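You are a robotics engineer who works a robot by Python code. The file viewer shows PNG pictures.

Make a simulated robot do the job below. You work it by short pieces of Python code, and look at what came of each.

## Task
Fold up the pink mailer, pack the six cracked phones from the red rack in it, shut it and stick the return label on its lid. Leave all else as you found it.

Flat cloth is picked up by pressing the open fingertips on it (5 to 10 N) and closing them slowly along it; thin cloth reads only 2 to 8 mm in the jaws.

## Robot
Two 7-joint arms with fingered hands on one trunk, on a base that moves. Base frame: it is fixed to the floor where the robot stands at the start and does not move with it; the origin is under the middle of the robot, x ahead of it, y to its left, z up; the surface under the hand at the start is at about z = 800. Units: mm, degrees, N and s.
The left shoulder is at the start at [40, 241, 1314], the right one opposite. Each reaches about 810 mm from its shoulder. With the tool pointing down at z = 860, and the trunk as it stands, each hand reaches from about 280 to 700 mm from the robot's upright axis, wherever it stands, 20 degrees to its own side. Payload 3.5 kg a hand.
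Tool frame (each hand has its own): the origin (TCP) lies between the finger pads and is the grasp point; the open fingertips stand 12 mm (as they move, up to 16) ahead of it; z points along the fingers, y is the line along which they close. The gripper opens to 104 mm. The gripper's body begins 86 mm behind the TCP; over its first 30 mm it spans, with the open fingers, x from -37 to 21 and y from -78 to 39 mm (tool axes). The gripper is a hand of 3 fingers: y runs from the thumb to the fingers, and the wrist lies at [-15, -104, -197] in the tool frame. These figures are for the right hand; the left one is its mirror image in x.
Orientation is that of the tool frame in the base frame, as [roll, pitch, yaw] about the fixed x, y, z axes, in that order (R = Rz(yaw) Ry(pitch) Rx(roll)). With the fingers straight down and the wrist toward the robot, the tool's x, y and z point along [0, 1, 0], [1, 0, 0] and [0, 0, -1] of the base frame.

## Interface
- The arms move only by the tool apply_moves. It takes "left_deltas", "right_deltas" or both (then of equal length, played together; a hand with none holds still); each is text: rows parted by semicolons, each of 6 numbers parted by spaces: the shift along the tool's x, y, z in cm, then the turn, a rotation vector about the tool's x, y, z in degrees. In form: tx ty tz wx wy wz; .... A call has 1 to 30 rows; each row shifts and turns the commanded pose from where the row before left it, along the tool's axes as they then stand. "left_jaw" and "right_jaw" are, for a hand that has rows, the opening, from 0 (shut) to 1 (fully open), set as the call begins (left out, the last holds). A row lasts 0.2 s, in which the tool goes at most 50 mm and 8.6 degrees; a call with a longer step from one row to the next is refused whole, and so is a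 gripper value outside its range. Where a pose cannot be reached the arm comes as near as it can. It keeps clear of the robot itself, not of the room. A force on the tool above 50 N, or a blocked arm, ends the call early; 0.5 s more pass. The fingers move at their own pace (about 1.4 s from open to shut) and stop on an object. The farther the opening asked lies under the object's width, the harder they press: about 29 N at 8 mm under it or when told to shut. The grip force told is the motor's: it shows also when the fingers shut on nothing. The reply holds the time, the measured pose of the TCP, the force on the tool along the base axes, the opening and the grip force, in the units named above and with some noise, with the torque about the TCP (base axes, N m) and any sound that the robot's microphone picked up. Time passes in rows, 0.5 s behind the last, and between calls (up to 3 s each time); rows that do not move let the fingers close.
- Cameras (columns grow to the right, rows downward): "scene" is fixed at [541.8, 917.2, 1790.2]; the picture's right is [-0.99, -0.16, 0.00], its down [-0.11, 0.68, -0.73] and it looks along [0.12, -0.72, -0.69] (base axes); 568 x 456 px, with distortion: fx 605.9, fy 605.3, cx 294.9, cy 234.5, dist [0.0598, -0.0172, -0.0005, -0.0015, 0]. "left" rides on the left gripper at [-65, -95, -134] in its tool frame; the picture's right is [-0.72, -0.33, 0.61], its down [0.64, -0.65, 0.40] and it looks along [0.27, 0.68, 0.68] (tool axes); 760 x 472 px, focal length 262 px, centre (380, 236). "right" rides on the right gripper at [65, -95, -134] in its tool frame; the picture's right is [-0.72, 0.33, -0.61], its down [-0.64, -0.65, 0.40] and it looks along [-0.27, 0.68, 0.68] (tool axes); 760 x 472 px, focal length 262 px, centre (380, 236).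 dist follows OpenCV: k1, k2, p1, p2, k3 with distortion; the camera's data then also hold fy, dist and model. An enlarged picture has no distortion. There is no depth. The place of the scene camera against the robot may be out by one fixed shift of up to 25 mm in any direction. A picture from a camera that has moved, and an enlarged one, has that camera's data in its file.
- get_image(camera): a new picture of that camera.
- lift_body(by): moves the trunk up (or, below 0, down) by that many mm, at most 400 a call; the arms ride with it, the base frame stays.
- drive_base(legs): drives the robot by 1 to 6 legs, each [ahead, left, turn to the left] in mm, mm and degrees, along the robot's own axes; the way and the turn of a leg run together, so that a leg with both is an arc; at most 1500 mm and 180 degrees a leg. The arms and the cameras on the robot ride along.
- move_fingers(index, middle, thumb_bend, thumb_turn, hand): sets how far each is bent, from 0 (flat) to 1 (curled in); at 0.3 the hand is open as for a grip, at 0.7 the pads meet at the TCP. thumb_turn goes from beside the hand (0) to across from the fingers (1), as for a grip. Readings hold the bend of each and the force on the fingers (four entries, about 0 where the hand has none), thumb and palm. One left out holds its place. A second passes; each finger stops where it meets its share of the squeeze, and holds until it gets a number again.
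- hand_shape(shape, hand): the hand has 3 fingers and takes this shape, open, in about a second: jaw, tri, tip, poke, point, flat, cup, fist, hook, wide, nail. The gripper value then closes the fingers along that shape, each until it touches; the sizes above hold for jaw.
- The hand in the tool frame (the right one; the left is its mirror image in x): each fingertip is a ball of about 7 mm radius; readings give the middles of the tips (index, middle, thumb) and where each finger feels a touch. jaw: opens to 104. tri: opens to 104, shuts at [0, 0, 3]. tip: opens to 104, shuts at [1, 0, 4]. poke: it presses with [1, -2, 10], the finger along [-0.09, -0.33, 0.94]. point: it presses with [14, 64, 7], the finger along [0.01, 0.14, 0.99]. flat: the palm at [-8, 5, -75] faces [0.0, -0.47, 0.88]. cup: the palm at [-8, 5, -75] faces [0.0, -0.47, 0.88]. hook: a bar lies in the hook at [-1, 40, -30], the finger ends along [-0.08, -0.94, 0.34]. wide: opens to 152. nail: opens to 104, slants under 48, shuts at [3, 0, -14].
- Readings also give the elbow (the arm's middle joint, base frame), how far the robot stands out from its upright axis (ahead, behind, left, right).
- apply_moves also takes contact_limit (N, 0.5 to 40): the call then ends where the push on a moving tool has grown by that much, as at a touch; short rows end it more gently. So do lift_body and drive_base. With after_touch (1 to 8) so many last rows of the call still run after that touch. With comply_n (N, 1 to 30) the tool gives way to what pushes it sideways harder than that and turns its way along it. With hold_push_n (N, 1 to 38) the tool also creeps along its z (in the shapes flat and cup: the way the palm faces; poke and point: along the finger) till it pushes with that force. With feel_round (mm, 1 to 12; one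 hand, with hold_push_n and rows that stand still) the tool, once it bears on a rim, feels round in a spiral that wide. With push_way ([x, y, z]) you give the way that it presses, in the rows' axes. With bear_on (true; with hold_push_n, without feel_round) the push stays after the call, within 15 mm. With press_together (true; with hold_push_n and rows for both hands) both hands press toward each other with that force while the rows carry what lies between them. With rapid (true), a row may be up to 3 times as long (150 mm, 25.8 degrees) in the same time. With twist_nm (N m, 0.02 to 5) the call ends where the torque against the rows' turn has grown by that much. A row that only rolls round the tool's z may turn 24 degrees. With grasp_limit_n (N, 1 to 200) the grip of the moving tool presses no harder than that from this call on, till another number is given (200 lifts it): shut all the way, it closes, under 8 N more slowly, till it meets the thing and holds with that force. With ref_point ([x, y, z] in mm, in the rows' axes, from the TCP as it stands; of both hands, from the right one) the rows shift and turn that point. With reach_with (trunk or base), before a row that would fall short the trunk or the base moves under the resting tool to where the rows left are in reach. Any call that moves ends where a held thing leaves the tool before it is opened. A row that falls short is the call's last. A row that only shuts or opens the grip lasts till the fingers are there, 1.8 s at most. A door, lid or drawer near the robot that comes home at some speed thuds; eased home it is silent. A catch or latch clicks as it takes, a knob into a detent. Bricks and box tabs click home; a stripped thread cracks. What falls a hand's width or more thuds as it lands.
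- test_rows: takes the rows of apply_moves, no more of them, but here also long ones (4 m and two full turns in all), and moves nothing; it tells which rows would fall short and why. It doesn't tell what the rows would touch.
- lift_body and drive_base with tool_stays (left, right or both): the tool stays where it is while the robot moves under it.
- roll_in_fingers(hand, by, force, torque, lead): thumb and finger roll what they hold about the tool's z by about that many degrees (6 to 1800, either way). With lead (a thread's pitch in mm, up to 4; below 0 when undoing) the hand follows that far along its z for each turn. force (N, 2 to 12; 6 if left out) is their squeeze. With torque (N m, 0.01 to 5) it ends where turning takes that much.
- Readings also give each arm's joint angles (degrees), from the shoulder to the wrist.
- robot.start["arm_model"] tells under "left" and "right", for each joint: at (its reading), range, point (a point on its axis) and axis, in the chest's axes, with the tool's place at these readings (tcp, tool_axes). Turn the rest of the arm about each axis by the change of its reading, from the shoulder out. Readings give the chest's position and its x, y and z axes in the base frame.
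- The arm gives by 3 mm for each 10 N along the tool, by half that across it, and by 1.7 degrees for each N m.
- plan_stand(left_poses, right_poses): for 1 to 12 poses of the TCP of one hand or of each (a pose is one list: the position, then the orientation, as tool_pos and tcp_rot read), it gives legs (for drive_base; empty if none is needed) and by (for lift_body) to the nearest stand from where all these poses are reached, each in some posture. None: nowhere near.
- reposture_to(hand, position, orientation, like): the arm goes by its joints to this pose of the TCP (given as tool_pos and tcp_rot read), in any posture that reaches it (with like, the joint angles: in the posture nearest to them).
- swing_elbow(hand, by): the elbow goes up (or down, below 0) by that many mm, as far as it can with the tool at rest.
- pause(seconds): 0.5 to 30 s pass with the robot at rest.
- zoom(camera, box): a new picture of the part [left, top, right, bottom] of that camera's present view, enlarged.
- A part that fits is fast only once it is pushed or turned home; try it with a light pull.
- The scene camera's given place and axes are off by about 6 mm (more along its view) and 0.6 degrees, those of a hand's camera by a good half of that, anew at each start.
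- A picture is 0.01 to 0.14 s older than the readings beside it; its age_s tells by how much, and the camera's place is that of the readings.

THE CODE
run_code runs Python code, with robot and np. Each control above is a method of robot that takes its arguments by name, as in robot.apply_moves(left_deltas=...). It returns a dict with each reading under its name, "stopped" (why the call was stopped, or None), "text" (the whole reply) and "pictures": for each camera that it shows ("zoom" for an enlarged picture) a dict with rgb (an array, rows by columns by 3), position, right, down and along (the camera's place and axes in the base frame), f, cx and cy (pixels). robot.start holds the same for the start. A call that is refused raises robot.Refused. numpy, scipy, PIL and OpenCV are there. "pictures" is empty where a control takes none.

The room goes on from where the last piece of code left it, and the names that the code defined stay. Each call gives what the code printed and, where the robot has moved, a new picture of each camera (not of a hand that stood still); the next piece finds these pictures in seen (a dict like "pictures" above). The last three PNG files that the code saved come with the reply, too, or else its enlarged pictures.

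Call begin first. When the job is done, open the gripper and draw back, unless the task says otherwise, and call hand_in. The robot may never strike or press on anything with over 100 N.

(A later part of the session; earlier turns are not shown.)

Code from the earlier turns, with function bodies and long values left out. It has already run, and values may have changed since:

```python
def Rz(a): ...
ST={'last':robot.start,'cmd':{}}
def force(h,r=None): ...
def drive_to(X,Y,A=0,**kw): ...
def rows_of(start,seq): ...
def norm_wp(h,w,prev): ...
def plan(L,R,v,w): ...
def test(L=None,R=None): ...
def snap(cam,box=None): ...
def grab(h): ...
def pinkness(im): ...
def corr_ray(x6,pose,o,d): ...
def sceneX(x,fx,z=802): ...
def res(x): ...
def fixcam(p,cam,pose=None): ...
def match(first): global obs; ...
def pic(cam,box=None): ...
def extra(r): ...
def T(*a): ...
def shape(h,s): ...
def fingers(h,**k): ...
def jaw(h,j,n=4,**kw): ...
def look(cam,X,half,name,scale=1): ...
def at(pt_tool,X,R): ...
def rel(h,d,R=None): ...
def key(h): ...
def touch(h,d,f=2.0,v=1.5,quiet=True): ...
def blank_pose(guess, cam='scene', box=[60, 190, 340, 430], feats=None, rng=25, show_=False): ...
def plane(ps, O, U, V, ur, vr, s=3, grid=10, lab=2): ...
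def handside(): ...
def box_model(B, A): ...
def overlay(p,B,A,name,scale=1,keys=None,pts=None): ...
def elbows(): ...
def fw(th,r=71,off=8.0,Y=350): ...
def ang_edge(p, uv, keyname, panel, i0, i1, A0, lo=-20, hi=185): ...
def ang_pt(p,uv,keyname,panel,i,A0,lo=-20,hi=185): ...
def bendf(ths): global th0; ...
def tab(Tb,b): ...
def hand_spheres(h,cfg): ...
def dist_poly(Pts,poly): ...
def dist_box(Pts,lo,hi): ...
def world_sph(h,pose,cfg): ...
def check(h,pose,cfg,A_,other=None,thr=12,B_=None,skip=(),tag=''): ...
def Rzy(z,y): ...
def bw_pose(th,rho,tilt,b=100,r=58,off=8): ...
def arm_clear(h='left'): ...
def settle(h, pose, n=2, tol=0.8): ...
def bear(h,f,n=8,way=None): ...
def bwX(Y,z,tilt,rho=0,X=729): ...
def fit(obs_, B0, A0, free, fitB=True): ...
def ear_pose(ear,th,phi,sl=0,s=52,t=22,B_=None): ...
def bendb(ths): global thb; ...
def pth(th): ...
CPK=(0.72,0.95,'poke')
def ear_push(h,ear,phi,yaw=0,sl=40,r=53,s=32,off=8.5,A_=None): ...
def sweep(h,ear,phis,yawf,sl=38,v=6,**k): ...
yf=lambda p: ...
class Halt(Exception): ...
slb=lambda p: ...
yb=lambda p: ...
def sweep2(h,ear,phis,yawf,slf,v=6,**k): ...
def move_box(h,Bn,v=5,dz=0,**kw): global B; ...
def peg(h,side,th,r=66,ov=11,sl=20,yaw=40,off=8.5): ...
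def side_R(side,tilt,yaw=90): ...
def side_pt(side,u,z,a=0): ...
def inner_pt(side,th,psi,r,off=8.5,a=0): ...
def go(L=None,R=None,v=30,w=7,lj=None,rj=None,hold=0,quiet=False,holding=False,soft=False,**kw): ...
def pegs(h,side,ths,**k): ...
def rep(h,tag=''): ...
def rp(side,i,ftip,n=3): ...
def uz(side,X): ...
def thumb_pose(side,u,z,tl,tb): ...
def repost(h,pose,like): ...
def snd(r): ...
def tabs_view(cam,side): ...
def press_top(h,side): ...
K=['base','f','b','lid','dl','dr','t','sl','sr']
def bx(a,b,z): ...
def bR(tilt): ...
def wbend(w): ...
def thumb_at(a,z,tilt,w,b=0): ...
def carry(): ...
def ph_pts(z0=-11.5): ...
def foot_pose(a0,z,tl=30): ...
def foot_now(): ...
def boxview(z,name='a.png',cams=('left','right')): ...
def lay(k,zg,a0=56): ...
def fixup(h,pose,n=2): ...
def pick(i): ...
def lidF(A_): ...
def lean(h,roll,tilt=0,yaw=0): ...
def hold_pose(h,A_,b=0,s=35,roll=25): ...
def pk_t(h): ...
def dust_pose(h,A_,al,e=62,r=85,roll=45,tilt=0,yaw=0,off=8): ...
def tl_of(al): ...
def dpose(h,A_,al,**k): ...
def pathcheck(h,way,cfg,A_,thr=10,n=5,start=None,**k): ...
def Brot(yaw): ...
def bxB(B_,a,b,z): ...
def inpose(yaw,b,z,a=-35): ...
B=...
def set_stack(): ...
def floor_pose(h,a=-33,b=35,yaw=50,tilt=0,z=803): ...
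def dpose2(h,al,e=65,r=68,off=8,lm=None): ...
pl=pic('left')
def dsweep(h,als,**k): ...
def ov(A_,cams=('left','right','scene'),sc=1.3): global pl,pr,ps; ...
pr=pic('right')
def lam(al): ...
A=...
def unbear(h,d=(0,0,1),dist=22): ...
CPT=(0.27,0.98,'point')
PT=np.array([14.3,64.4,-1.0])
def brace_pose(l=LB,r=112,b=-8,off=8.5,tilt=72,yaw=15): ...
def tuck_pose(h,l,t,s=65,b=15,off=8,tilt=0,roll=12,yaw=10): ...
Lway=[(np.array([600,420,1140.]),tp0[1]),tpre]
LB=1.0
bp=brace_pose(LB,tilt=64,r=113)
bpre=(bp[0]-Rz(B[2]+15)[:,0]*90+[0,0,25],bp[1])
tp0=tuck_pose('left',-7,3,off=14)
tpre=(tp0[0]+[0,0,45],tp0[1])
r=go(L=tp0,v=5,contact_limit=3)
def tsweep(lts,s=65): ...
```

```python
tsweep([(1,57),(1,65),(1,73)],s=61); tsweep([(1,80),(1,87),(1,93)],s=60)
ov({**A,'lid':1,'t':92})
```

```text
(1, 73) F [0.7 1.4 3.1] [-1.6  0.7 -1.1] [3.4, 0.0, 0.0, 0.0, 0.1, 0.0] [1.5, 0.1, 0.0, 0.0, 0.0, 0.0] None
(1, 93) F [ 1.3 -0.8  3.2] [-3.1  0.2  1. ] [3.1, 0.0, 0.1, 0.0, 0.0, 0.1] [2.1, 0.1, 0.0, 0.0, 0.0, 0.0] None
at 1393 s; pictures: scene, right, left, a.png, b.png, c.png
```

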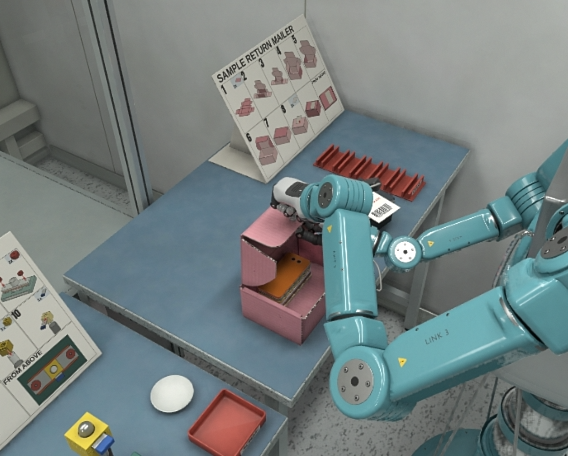

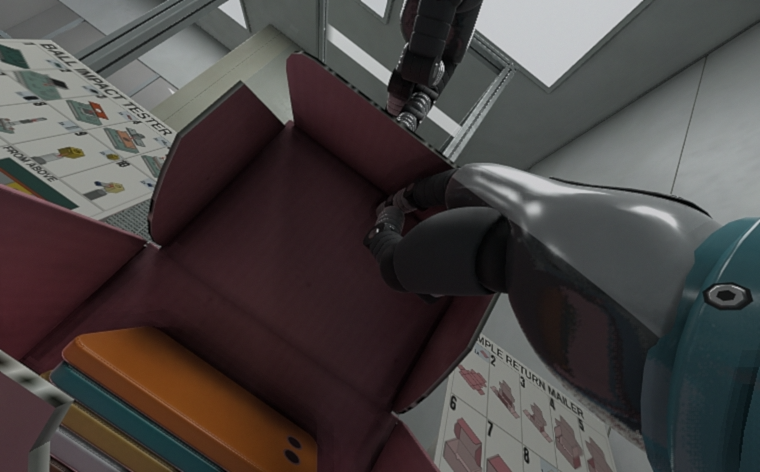

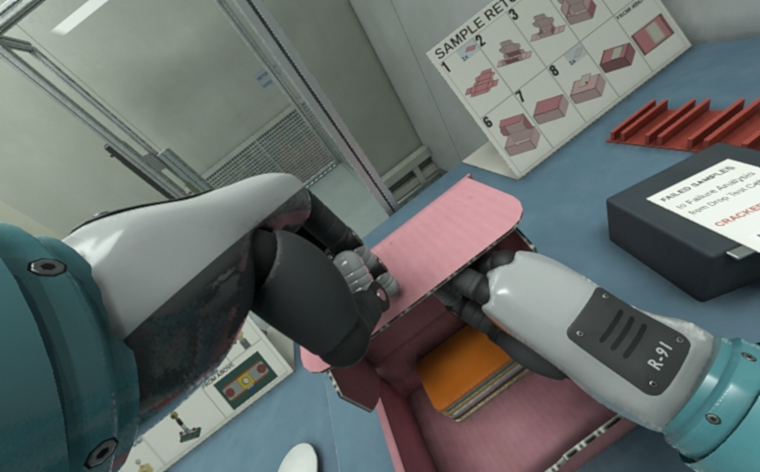

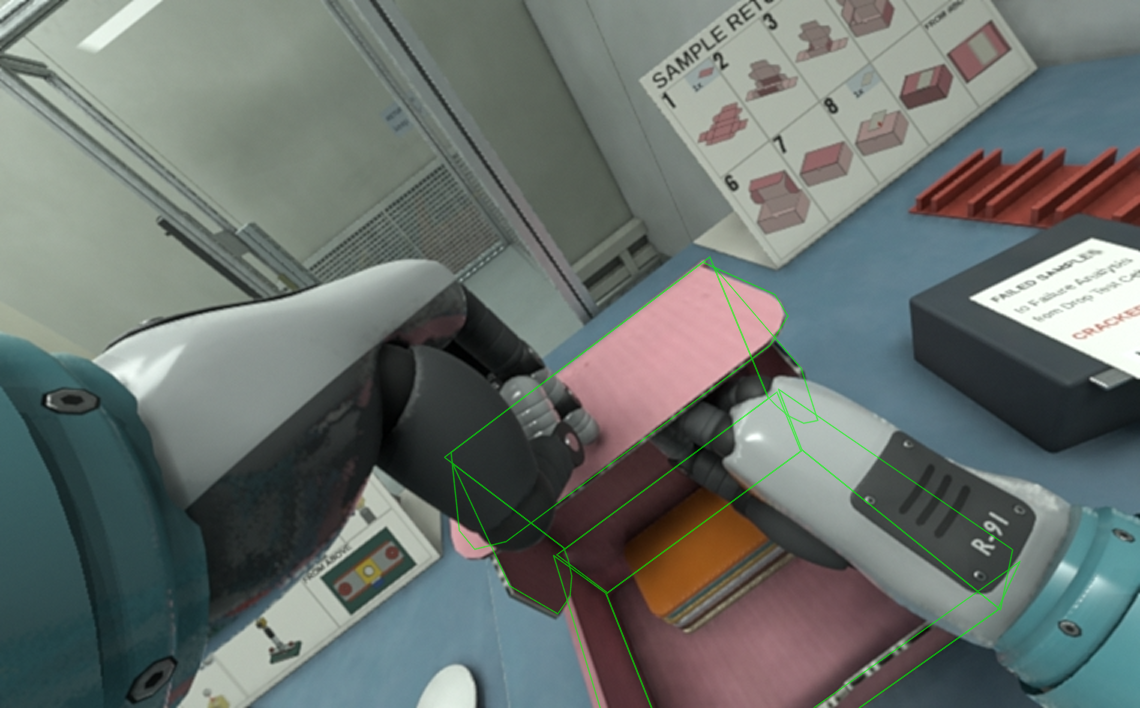

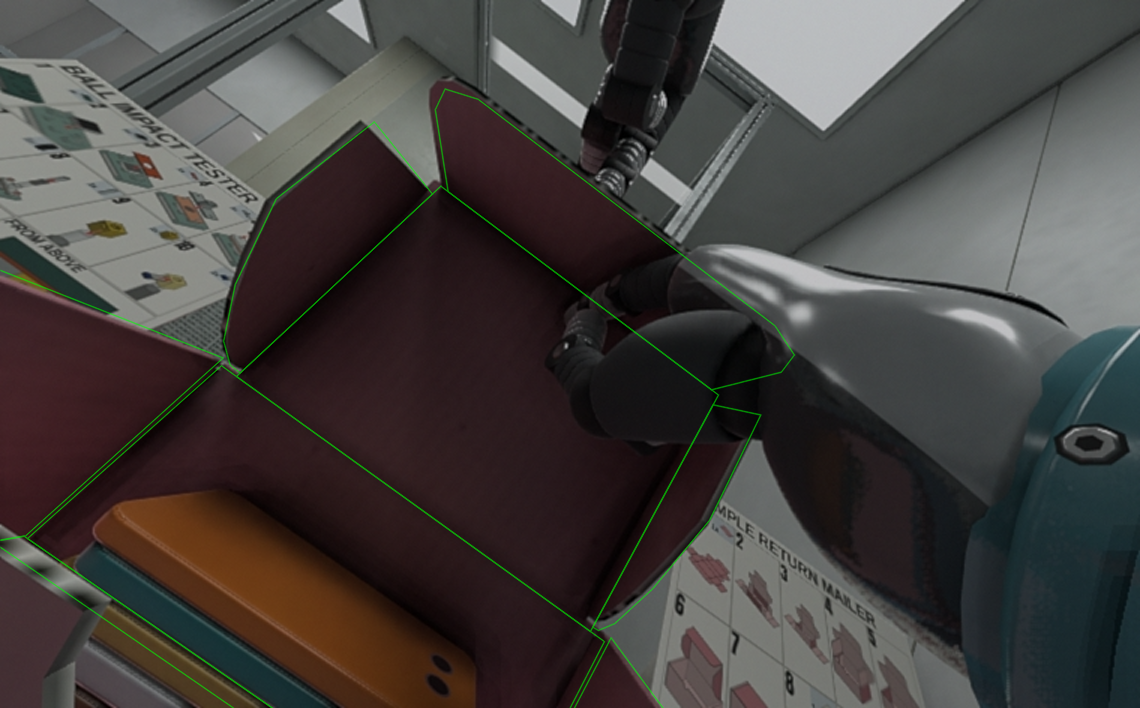

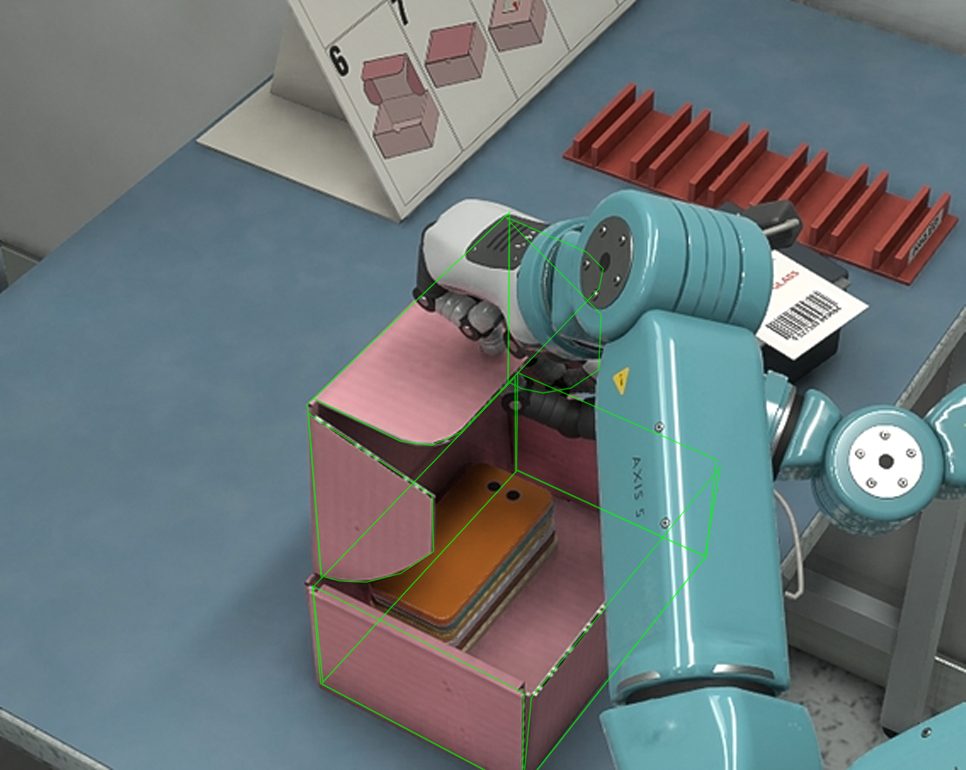

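```python
bp2=brace_pose(LB,tilt=64,r=102)
check('right',bp2,CPT,{**A,'lid':1,'t':102},thr=14)
go(R=bp2,v=2,quiet=True); tsweep([(1,97),(1,103)],s=59)
ps=pic('scene',[180,120,400,340]); overlay(ps,B,{**A,'lid':1,'t':102},'c.png',1.7,keys=K)
tsweep([(1,90),(0,75),(-1,60),(-2,45)],s=60)
p,R=ST['cmd']['left']; go(L=(p+[-5,10,25],R),v=10,quiet=True)
go(R=[(bp2[0]-Rz(B[2]+15)[:,0]*40+[0,0,12],bp2[1]),(bpre[0]+[-30,-10,10],bpre[1])],v=12,quiet=True)
ov({**A,'lid':-3,'t':60},('left','right'))
```

```text
ind/lid -3; ind/t 6; mid/t 7; pal/t 12
(1, 103) F [-1.4 -1.2  3.1] [ 0.4 -0.3 -0.1] [2.1, 0.0, 0.1, 0.0, 0.0, 0.0] [0.1, 0.0, 0.0, 0.0, 0.1, 0.1] None
(-2, 45) F [0.  0.  0.2] [ 0.2 -0.1 -0.3] [0.0, 0.1, 0.0, 0.0, 0.0, 0.1] [0.1, 0.0, 0.0, 0.0, 0.0, 0.0] None
at 1404 s; pictures: scene, right, left, c.png, a.png, b.png
```

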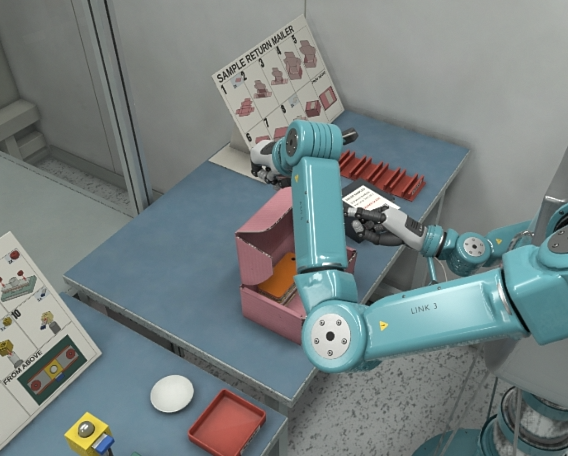

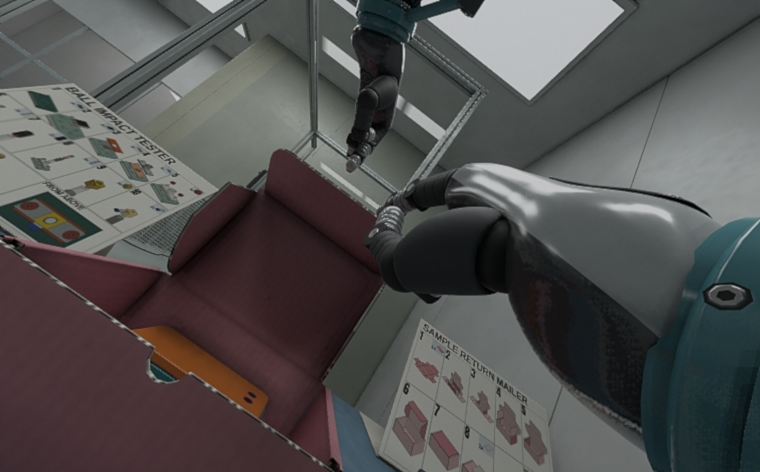

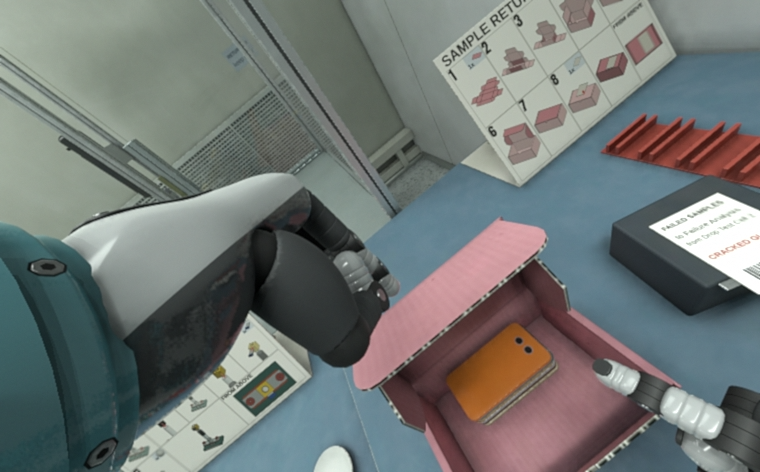

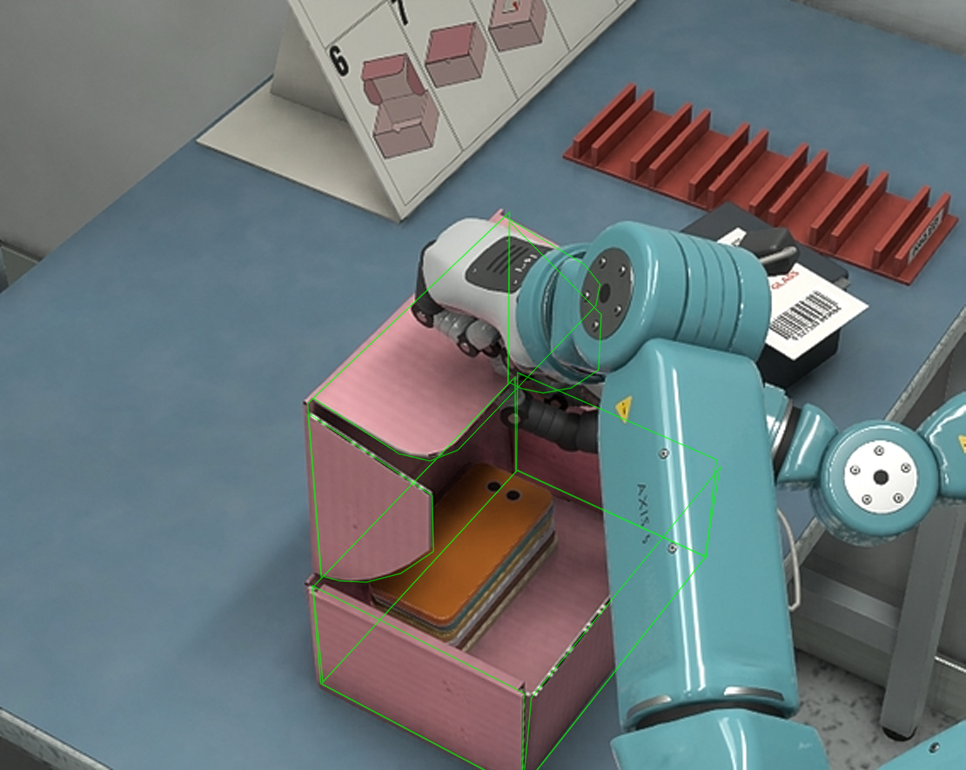

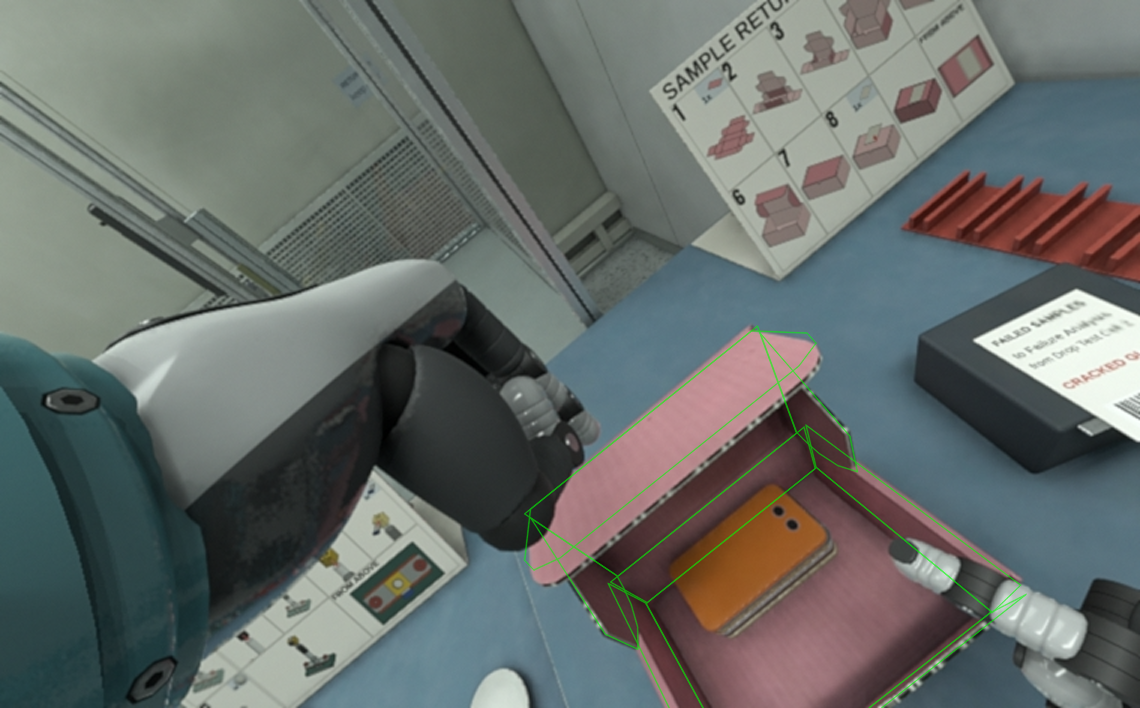

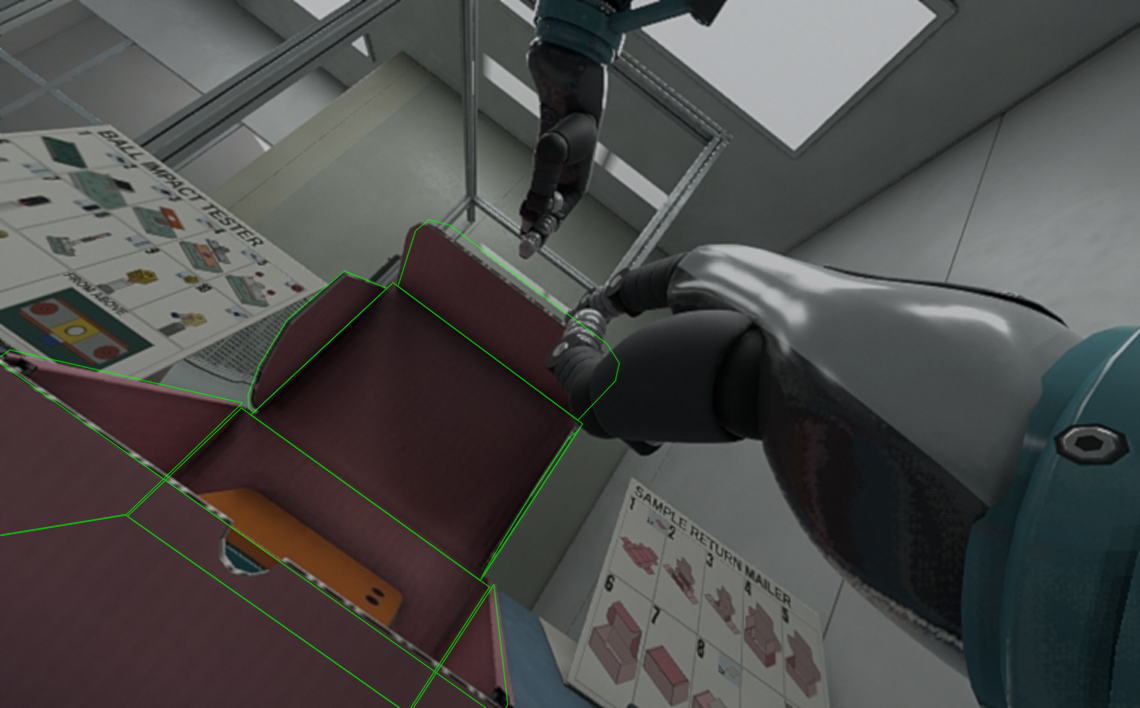

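```python
B,A=fit([(pl,1.5,752,326,'lid',1),(pl,1.5,700,468,'t',(3,4)),(pl,1.5,790,393,'t',(3,4)),(pr,1.5,394,286,'lid',2),(pr,1.5,240,405,'b',2),(pr,1.5,493,586,'b',1),(pr,1.5,120,440,'f',(1,2)),(pr,1.5,420,652,'f',(1,2)),(pr,1.5,500,280,'t',(3,4)),(pl,1.5,930,660,'f',(1,2)),(ps,1.7,312,588,'b',2),(ps,1.7,528,697,'f',2),(ps,1.7,319,684,'base',2)],B,{**A,'lid':-3,'t':63},['lid','t','f'])
def lid_pose(l,r=120,b=35,off=8,tilt=0,roll=15,yaw=10):
    o,d,n,ax=lidF({**A,'lid':l})['lid']; return at(pk_t('left'),o+d*r+ax*b-n*off,lean('left',roll,tilt,yaw))
def tk_pose(l,t,s=62,b=-15,off=8,tilt=42,yaw=25):
    o,d,n,ax=lidF({**A,'lid':l,'t':t})['t']; return at(PT,o+d*s+ax*b-n*off,lean('right',0,tilt,yaw))
for l in (-4,10,25,45): check('left',lid_pose(l,r=122,tilt=-8 if l<10 else 0),CPK,{**A,'lid':l},thr=14,tag='L%d'%l)
for l,t,r_ in ((45,64,120),(45,80,100),(45,95,80),(47,107,65),(56,107,65)):
    A_={**A,'lid':l,'t':t}; lp=lid_pose(l,r=r_); tp=tk_pose(l,t)
    check('left',lp,CPK,A_,other=(tp,CPT),thr=14,tag='L%d,%d'%(l,t)); check('right',tp,CPT,A_,thr=14,tag='R')
    P,_=box_model(B,A_); print('   tip',(Rz(-B[2])@(P['t'][3]-[B[0],B[1],0])).round(1))
tk0=tk_pose(45,64,off=16); tkw=(tk0[0]+[-45,-10,45],tk0[1])
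test(R=[tkw,tk0,tk_pose(45,85),tk_pose(47,107),tk_pose(56,107)],L=[lid_pose(-4,off=16),lid_pose(20),lid_pose(45),lid_pose(47,65),lid_pose(66,65)])
```

```text
B [599.2 325.   -1.1] {'lid': -4.8, 't': 71.1, 'f': 88.8} res [1.6 0.6 0.5 1.4 1.6 3.  0.7 1.1 0.1 0.3 0.7 1.  1.1]
L-4 ind/lid 3; mid/lid 12; thu/lid 10; ind/t 7; mid/t 12; thu/t 2
L10 ind/lid 4; mid/lid 13; thu/lid 10; ind/t 8; mid/t 13; thu/t 5
L25 ind/lid 5; thu/lid 12; ind/t 9; thu/t 11
L45 ind/lid 5; ind/t 11
L45,64 ind/lid 5; ind/t 12
R ind/t -3; mid/t 12
   tip [-96.7 -70.  957.7]
L45,80 ind/lid 5; thu/lid 4; thu/t 4
R ind/t -4
   tip [-87.2 -70.  938.2]
L45,95 ind/lid 5; thu/lid 4; thu/t 4
R ind/t -4
   tip [-73.7 -70.  923. ]
L47,107 ind/lid 5; thu/lid 5; thu/t 6
R ind/t -4
   tip [-61.3 -70.  909. ]
L56,107 ind/lid 5; thu/lid 10
R ind/f 13; ind/t -4
   tip [-63.6 -70.  887.8]
right hand would fall short: row 1 (row 1: the arm would meet the robot's body; short by 9.0 mm and 2.0 degrees; another posture of the arm reaches the last pose; with reach_with the robot looks for a place from which the rows are in reach)
left fingertips at the last pose, as now bent (base frame): [[706.0, 103.0, 920.0], [716.0, 124.0, 965.0], [707.0, 111.0, 963.0]]
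right fingertips at the last pose, as now bent (base frame): [[611.0, 88.0, 906.0], [521.0, 62.0, 902.0], [569.0, 92.0, 904.0]]
at 1404 s; pictures: scene
```

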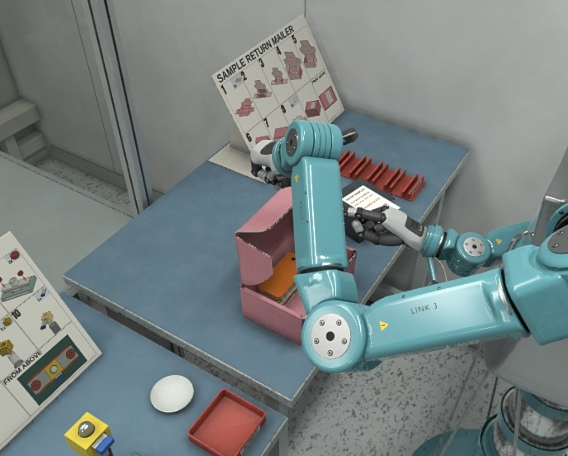

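```python
drive_to(45,275)
LT=-8
lp0=lid_pose(-4.8,r=124,off=15,tilt=LT); lpre=(lp0[0]+[3,0,75],lp0[1])
pathcheck('left',[lpre,lp0],CPK,A,thr=6)
tk0=tk_pose(45,70,off=17); tkw=(tk0[0]+[-45,-10,45],tk0[1])
check('right',tkw,CPT,{**A,'lid':30},thr=25); check('right',tkw,CPT,{**A,'lid':40},thr=25)
test(R=[tkw,tk0,tk_pose(45,85),tk_pose(47,107),tk_pose(56,107)],L=[lpre,lp0,lid_pose(45,tilt=LT),lid_pose(47,65,tilt=LT),lid_pose(66,65,tilt=LT)])
```

```text
base [ 45.95 276.89   0.15] None ['stops so far: 1']
 
 
every row is in reach
left fingertips at the last pose, as now bent (base frame): [[705.0, 104.0, 919.0], [721.0, 121.0, 964.0], [712.0, 108.0, 962.0]]
right fingertips at the last pose, as now bent (base frame): [[610.0, 89.0, 902.0], [520.0, 63.0, 898.0], [568.0, 92.0, 901.0]]
at 1405 s; pictures: scene, right, left
```

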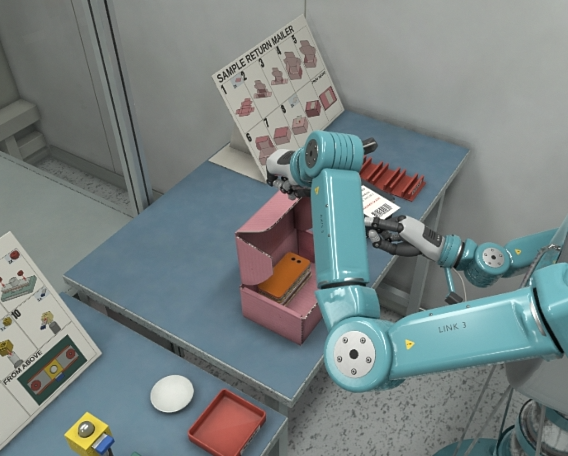

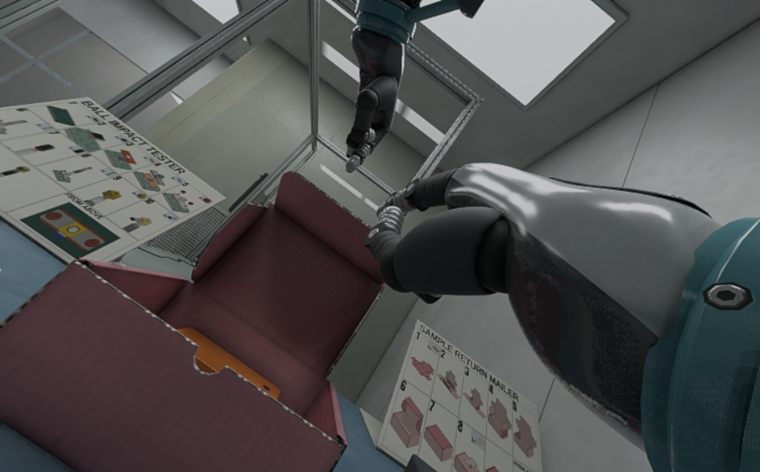

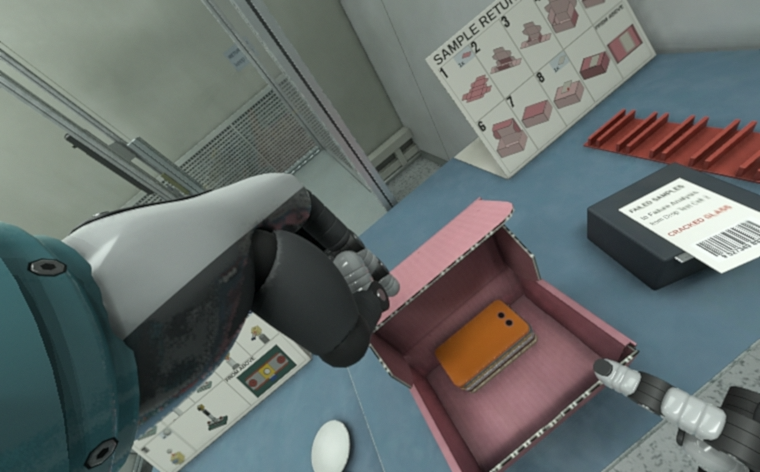

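```python
go(L=lpre,R=tkw,v=18,w=5,quiet=True); fixup('left',lpre); fixup('right',tkw); print(ST['last']['right_joint angles'])
r=go(L=lp0,v=6,contact_limit=3,quiet=True)
for ls in ([-4,0,6,12,18],[24,30],[36,41,45]):
    r=go(L=[lid_pose(l,r=122,tilt=LT) for l in ls],v=5,quiet=True); print(ls[-1],force('left').round(1),r['left_finger forces'],snd(r))
    if np.linalg.norm(force('left'))>4: break
ov({**A,'lid':ls[-1]})
```

```text
[-1.9, 21.6, -49.8, 124.4, -43.1, -39.6, 51.8]
18 [ 1.4 -1.3  0.3] [1.6, 0.0, 0.0, 0.0, 0.1, 0.1] None
30 [1.2 0.2 1.2] [2.2, 0.0, 0.0, 0.0, 0.0, 0.1] None
45 [ 1.4 -0.4  1.6] [2.0, 0.0, 0.0, 0.1, 0.0, 0.0] None
at 1419 s; pictures: scene, right, left, a.png, b.png, c.png
```

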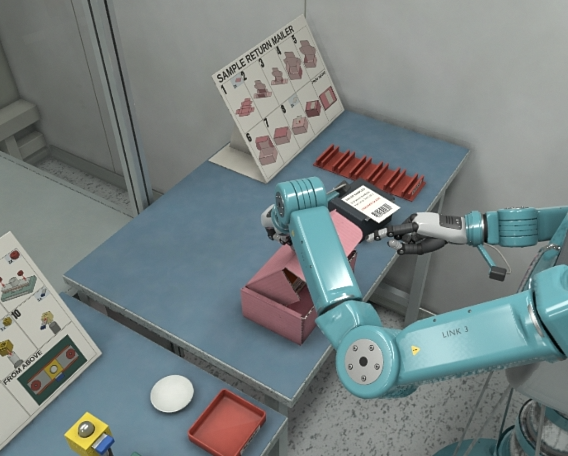

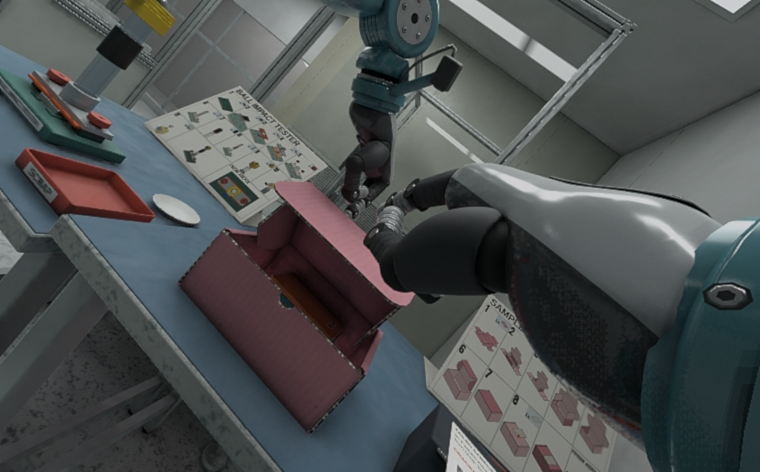

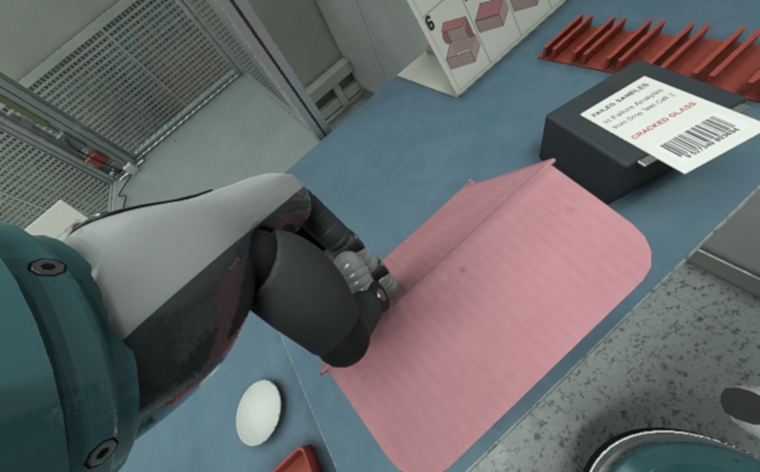

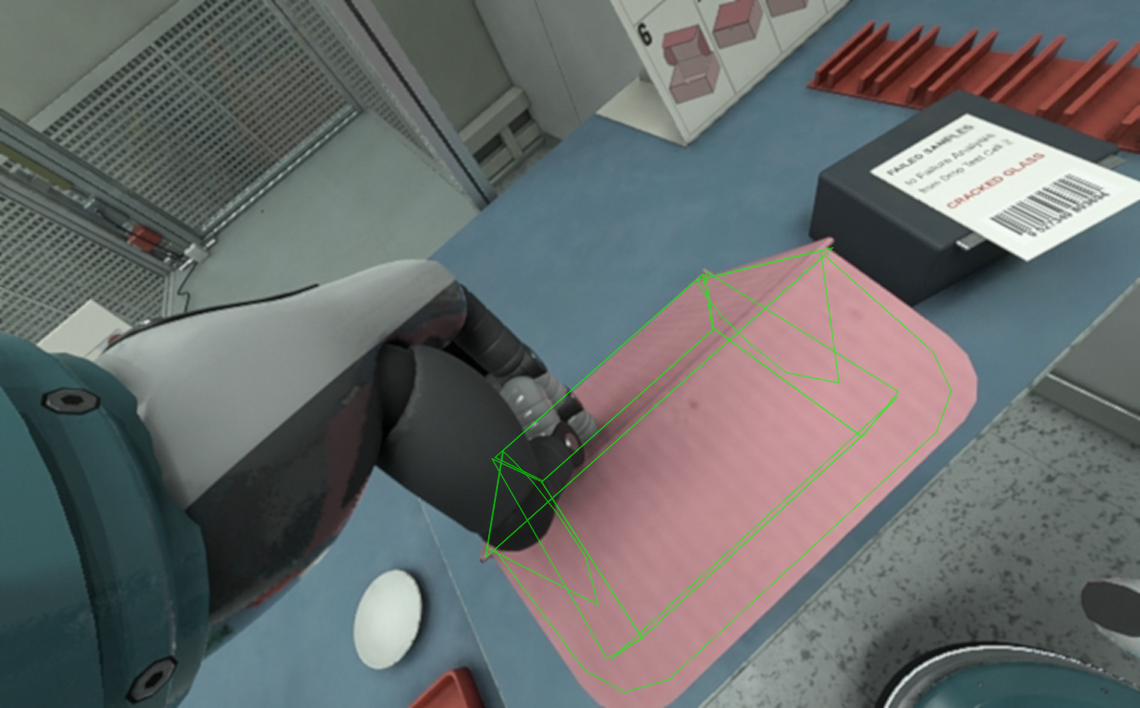

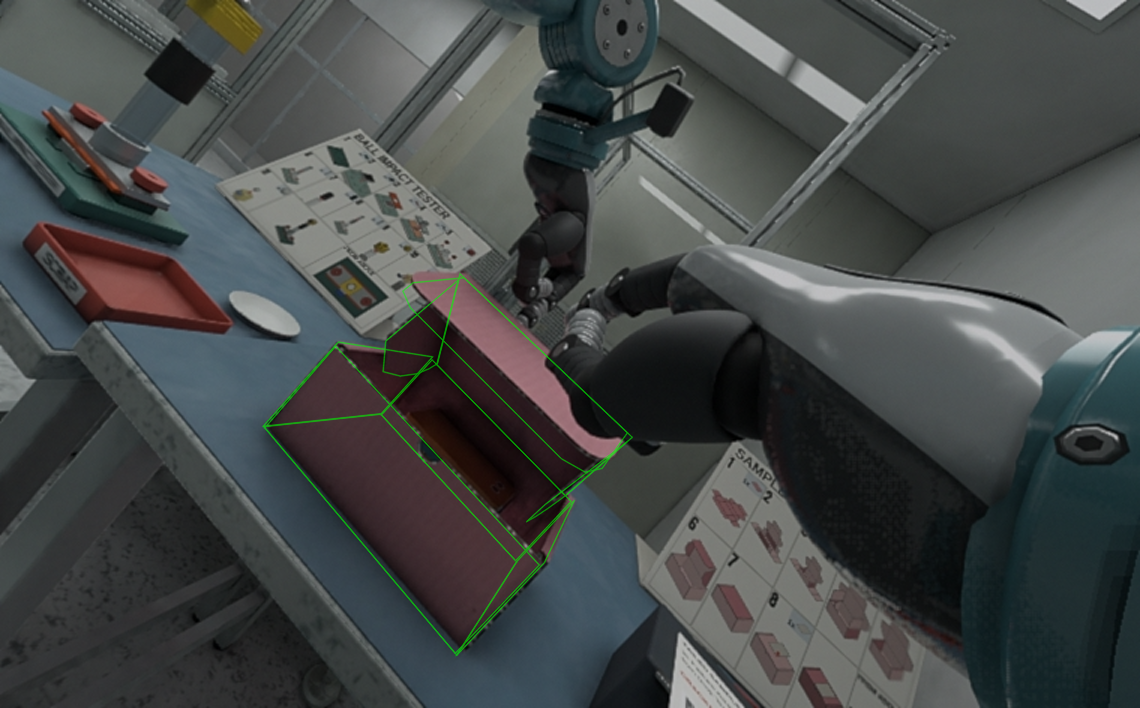

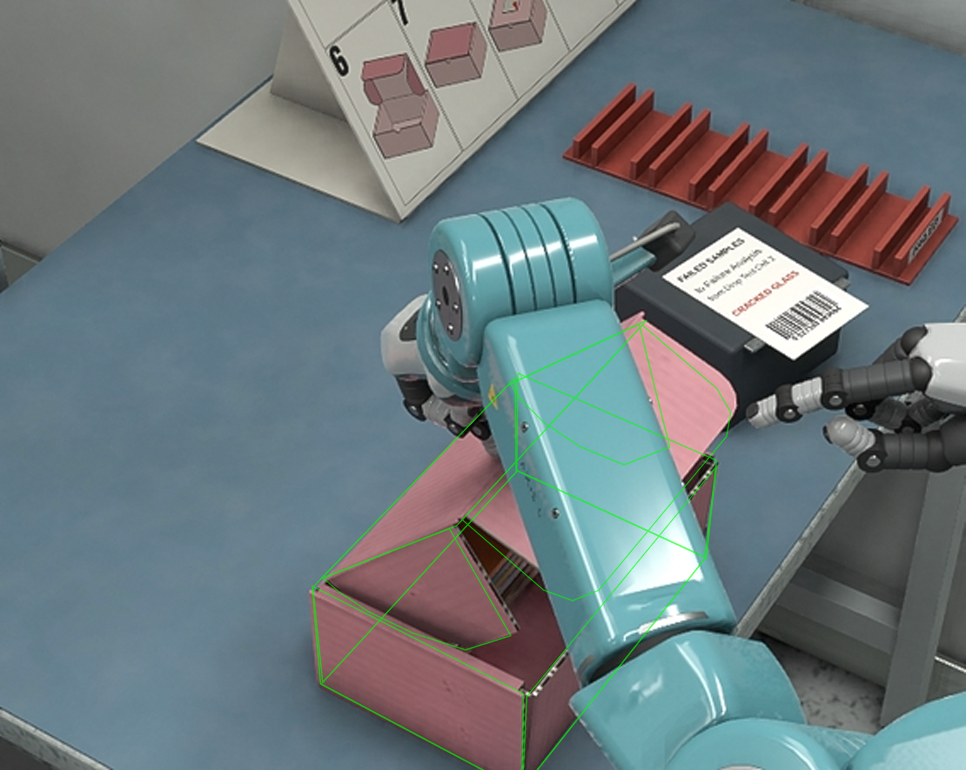

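```python
r=go(R=tk_pose(44.5,62,off=14),v=8,quiet=True); 
def both(seq):
    r=go(L=[lid_pose(l,r=r_,tilt=LT,off=7.3) for l,t,r_ in seq],R=[tk_pose(l,t) for l,t,r_ in seq],v=4,quiet=True)
    print(seq[-1],'F',force('left').round(1),force('right').round(1),r['left_finger forces'],r['right_finger forces'],snd(r)); return r
both([(45,62,122),(45,70,110),(45,78,98),(45,86,86)])
both([(45,93,76),(46,100,70),(48,105,70)])
ov({**A,'lid':48,'t':105})
```

```text
(45, 86, 86) F [-0.2 -0.2  0.5] [-1.4  0.6  1.4] [0.0, 0.1, 0.0, 0.1, 0.0, 0.0] [1.7, 0.0, 0.1, 0.0, 0.0, 0.0] None
(48, 105, 70) F [-0.1 -1.1  0. ] [-2.6  0.6  2.3] [0.0, 0.0, 0.0, 0.1, 0.0, 0.1] [2.9, 0.1, 0.0, 0.0, 0.1, 0.0] None
at 1426 s; pictures: scene, right, left, a.png, b.png, c.png
```

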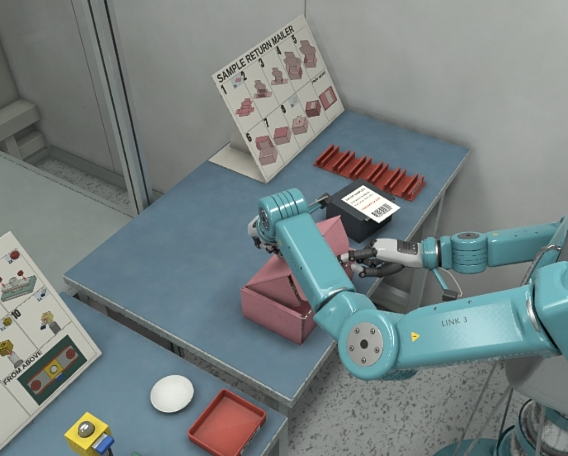

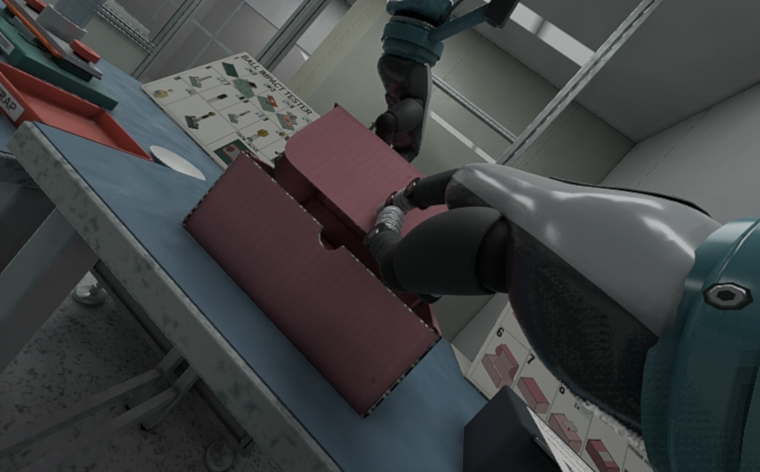

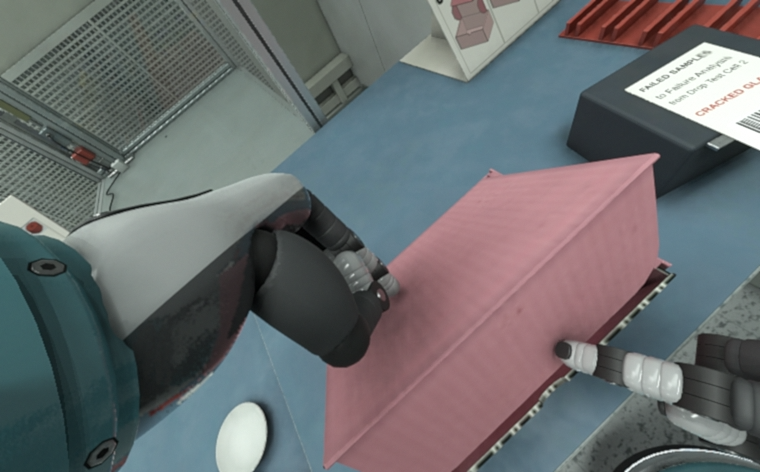

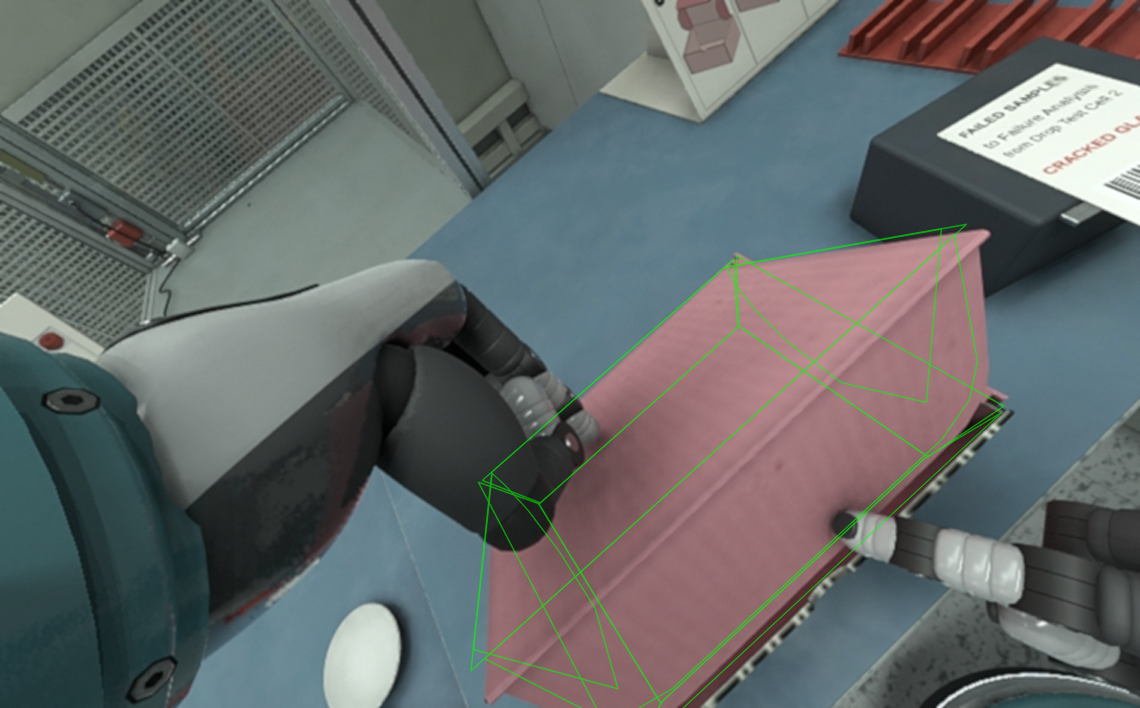

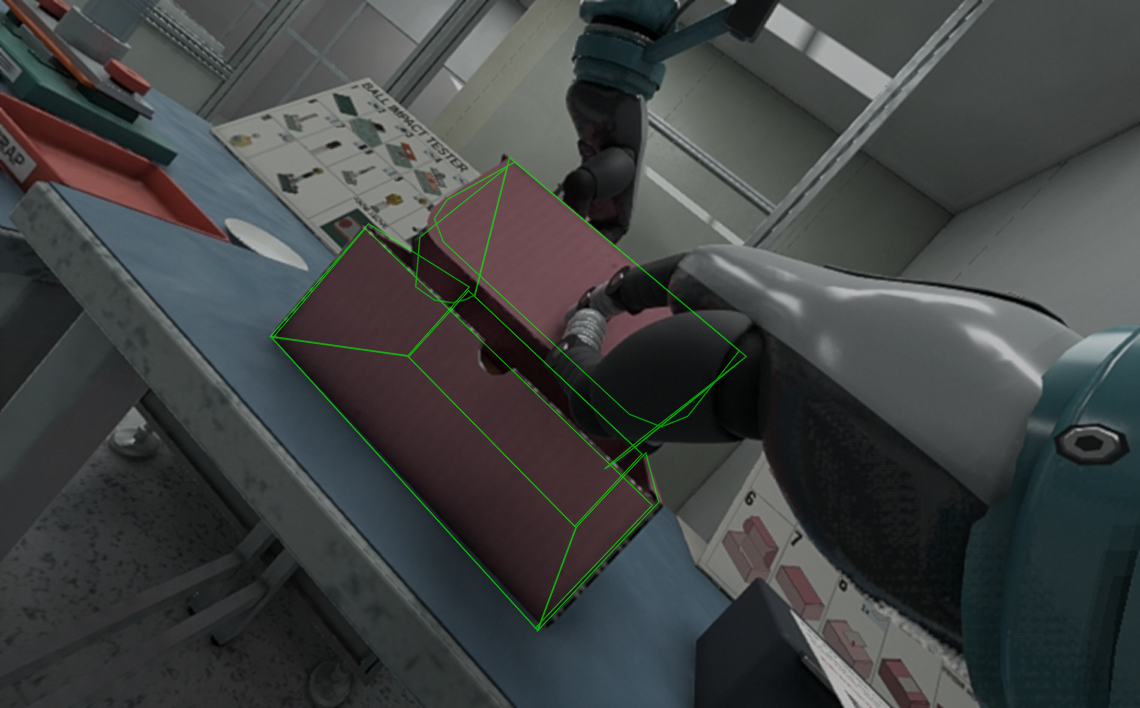

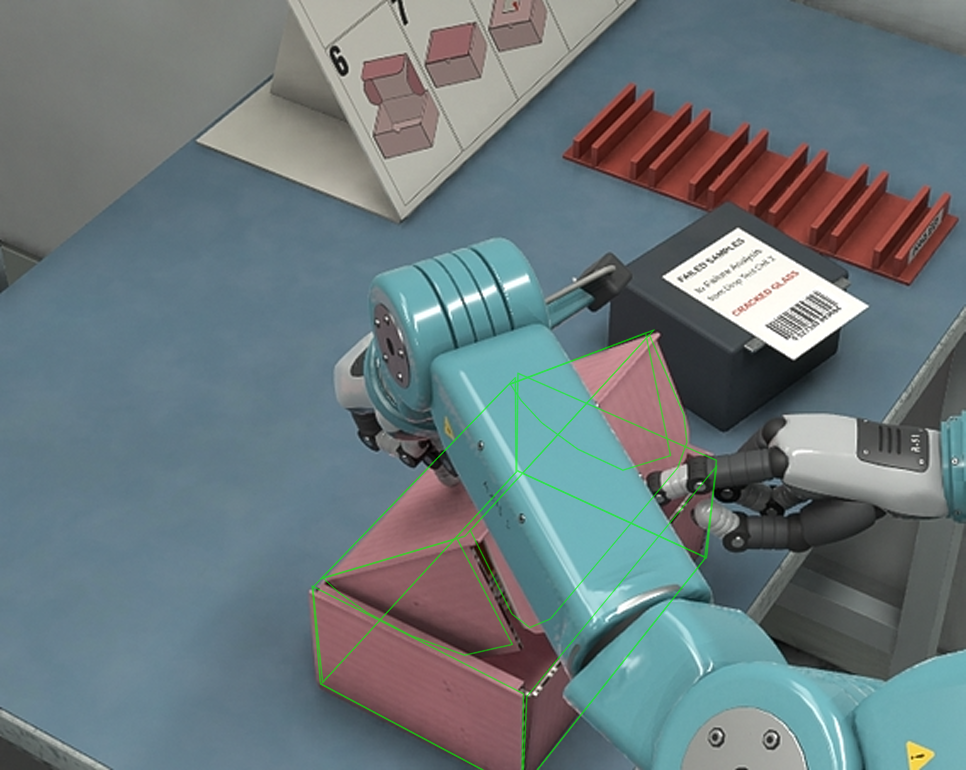

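```python
_,A_=fit([(pl,1.5,988,233,'lid',1),(pl,1.5,487,700,'lid',2),(pl,1.5,900,492,'t',(3,4)),(pl,1.5,740,650,'t',(3,4)),(pr,1.5,505,157,'lid',2),(pr,1.5,490,300,'t',(3,4)),(pr,1.5,530,340,'t',(3,4)),(ps,1.7,659,335,'lid',1),(ps,1.7,472,537,'lid',2)],B,{**A,'lid':50,'t':104},['lid','t'],fitB=False)
P,_=box_model(B,A_); print((Rz(-B[2])@(P['t'][3]-[B[0],B[1],0])).round(1),(Rz(-B[2])@(P['f'][1]-[B[0],B[1],0])).round(1))
def both(seq,s=62,off=8):
    r=go(L=[lid_pose(l,r=r_,tilt=LT,off=7.3) for l,t,r_ in seq],R=[tk_pose(l,t,s=s,off=off) for l,t,r_ in seq],v=2,quiet=True)
    print(seq[-1],'F',force('left').round(1),force('right').round(1),r['left_finger forces'],r['right_finger forces'],snd(r)); return r
both([(52,106,70),(55,106,70)],s=59)
look('left',bx(-70,0,885),70,'a.png',1.4); look('right',bx(-70,40,885),70,'b.png',1.4);
```

```text
B [599.2 325.   -1.1] {'lid': 50.5, 't': 102.6} res [3.2 4.  0.3 1.7 1.9 1.2 2.1 1.7 3.9]
[-68.  -70.  903.3] [ -72.2 -106.   884. ]
(55, 106, 70) F [1.6 0.2 1.1] [-2.2 -0.8  0.5] [0.7, 0.0, 0.1, 0.1, 0.0, 0.0] [1.9, 0.0, 0.0, 0.1, 0.1, 0.0] None
at 1428 s; pictures: scene, right, left, a.png, b.png
```

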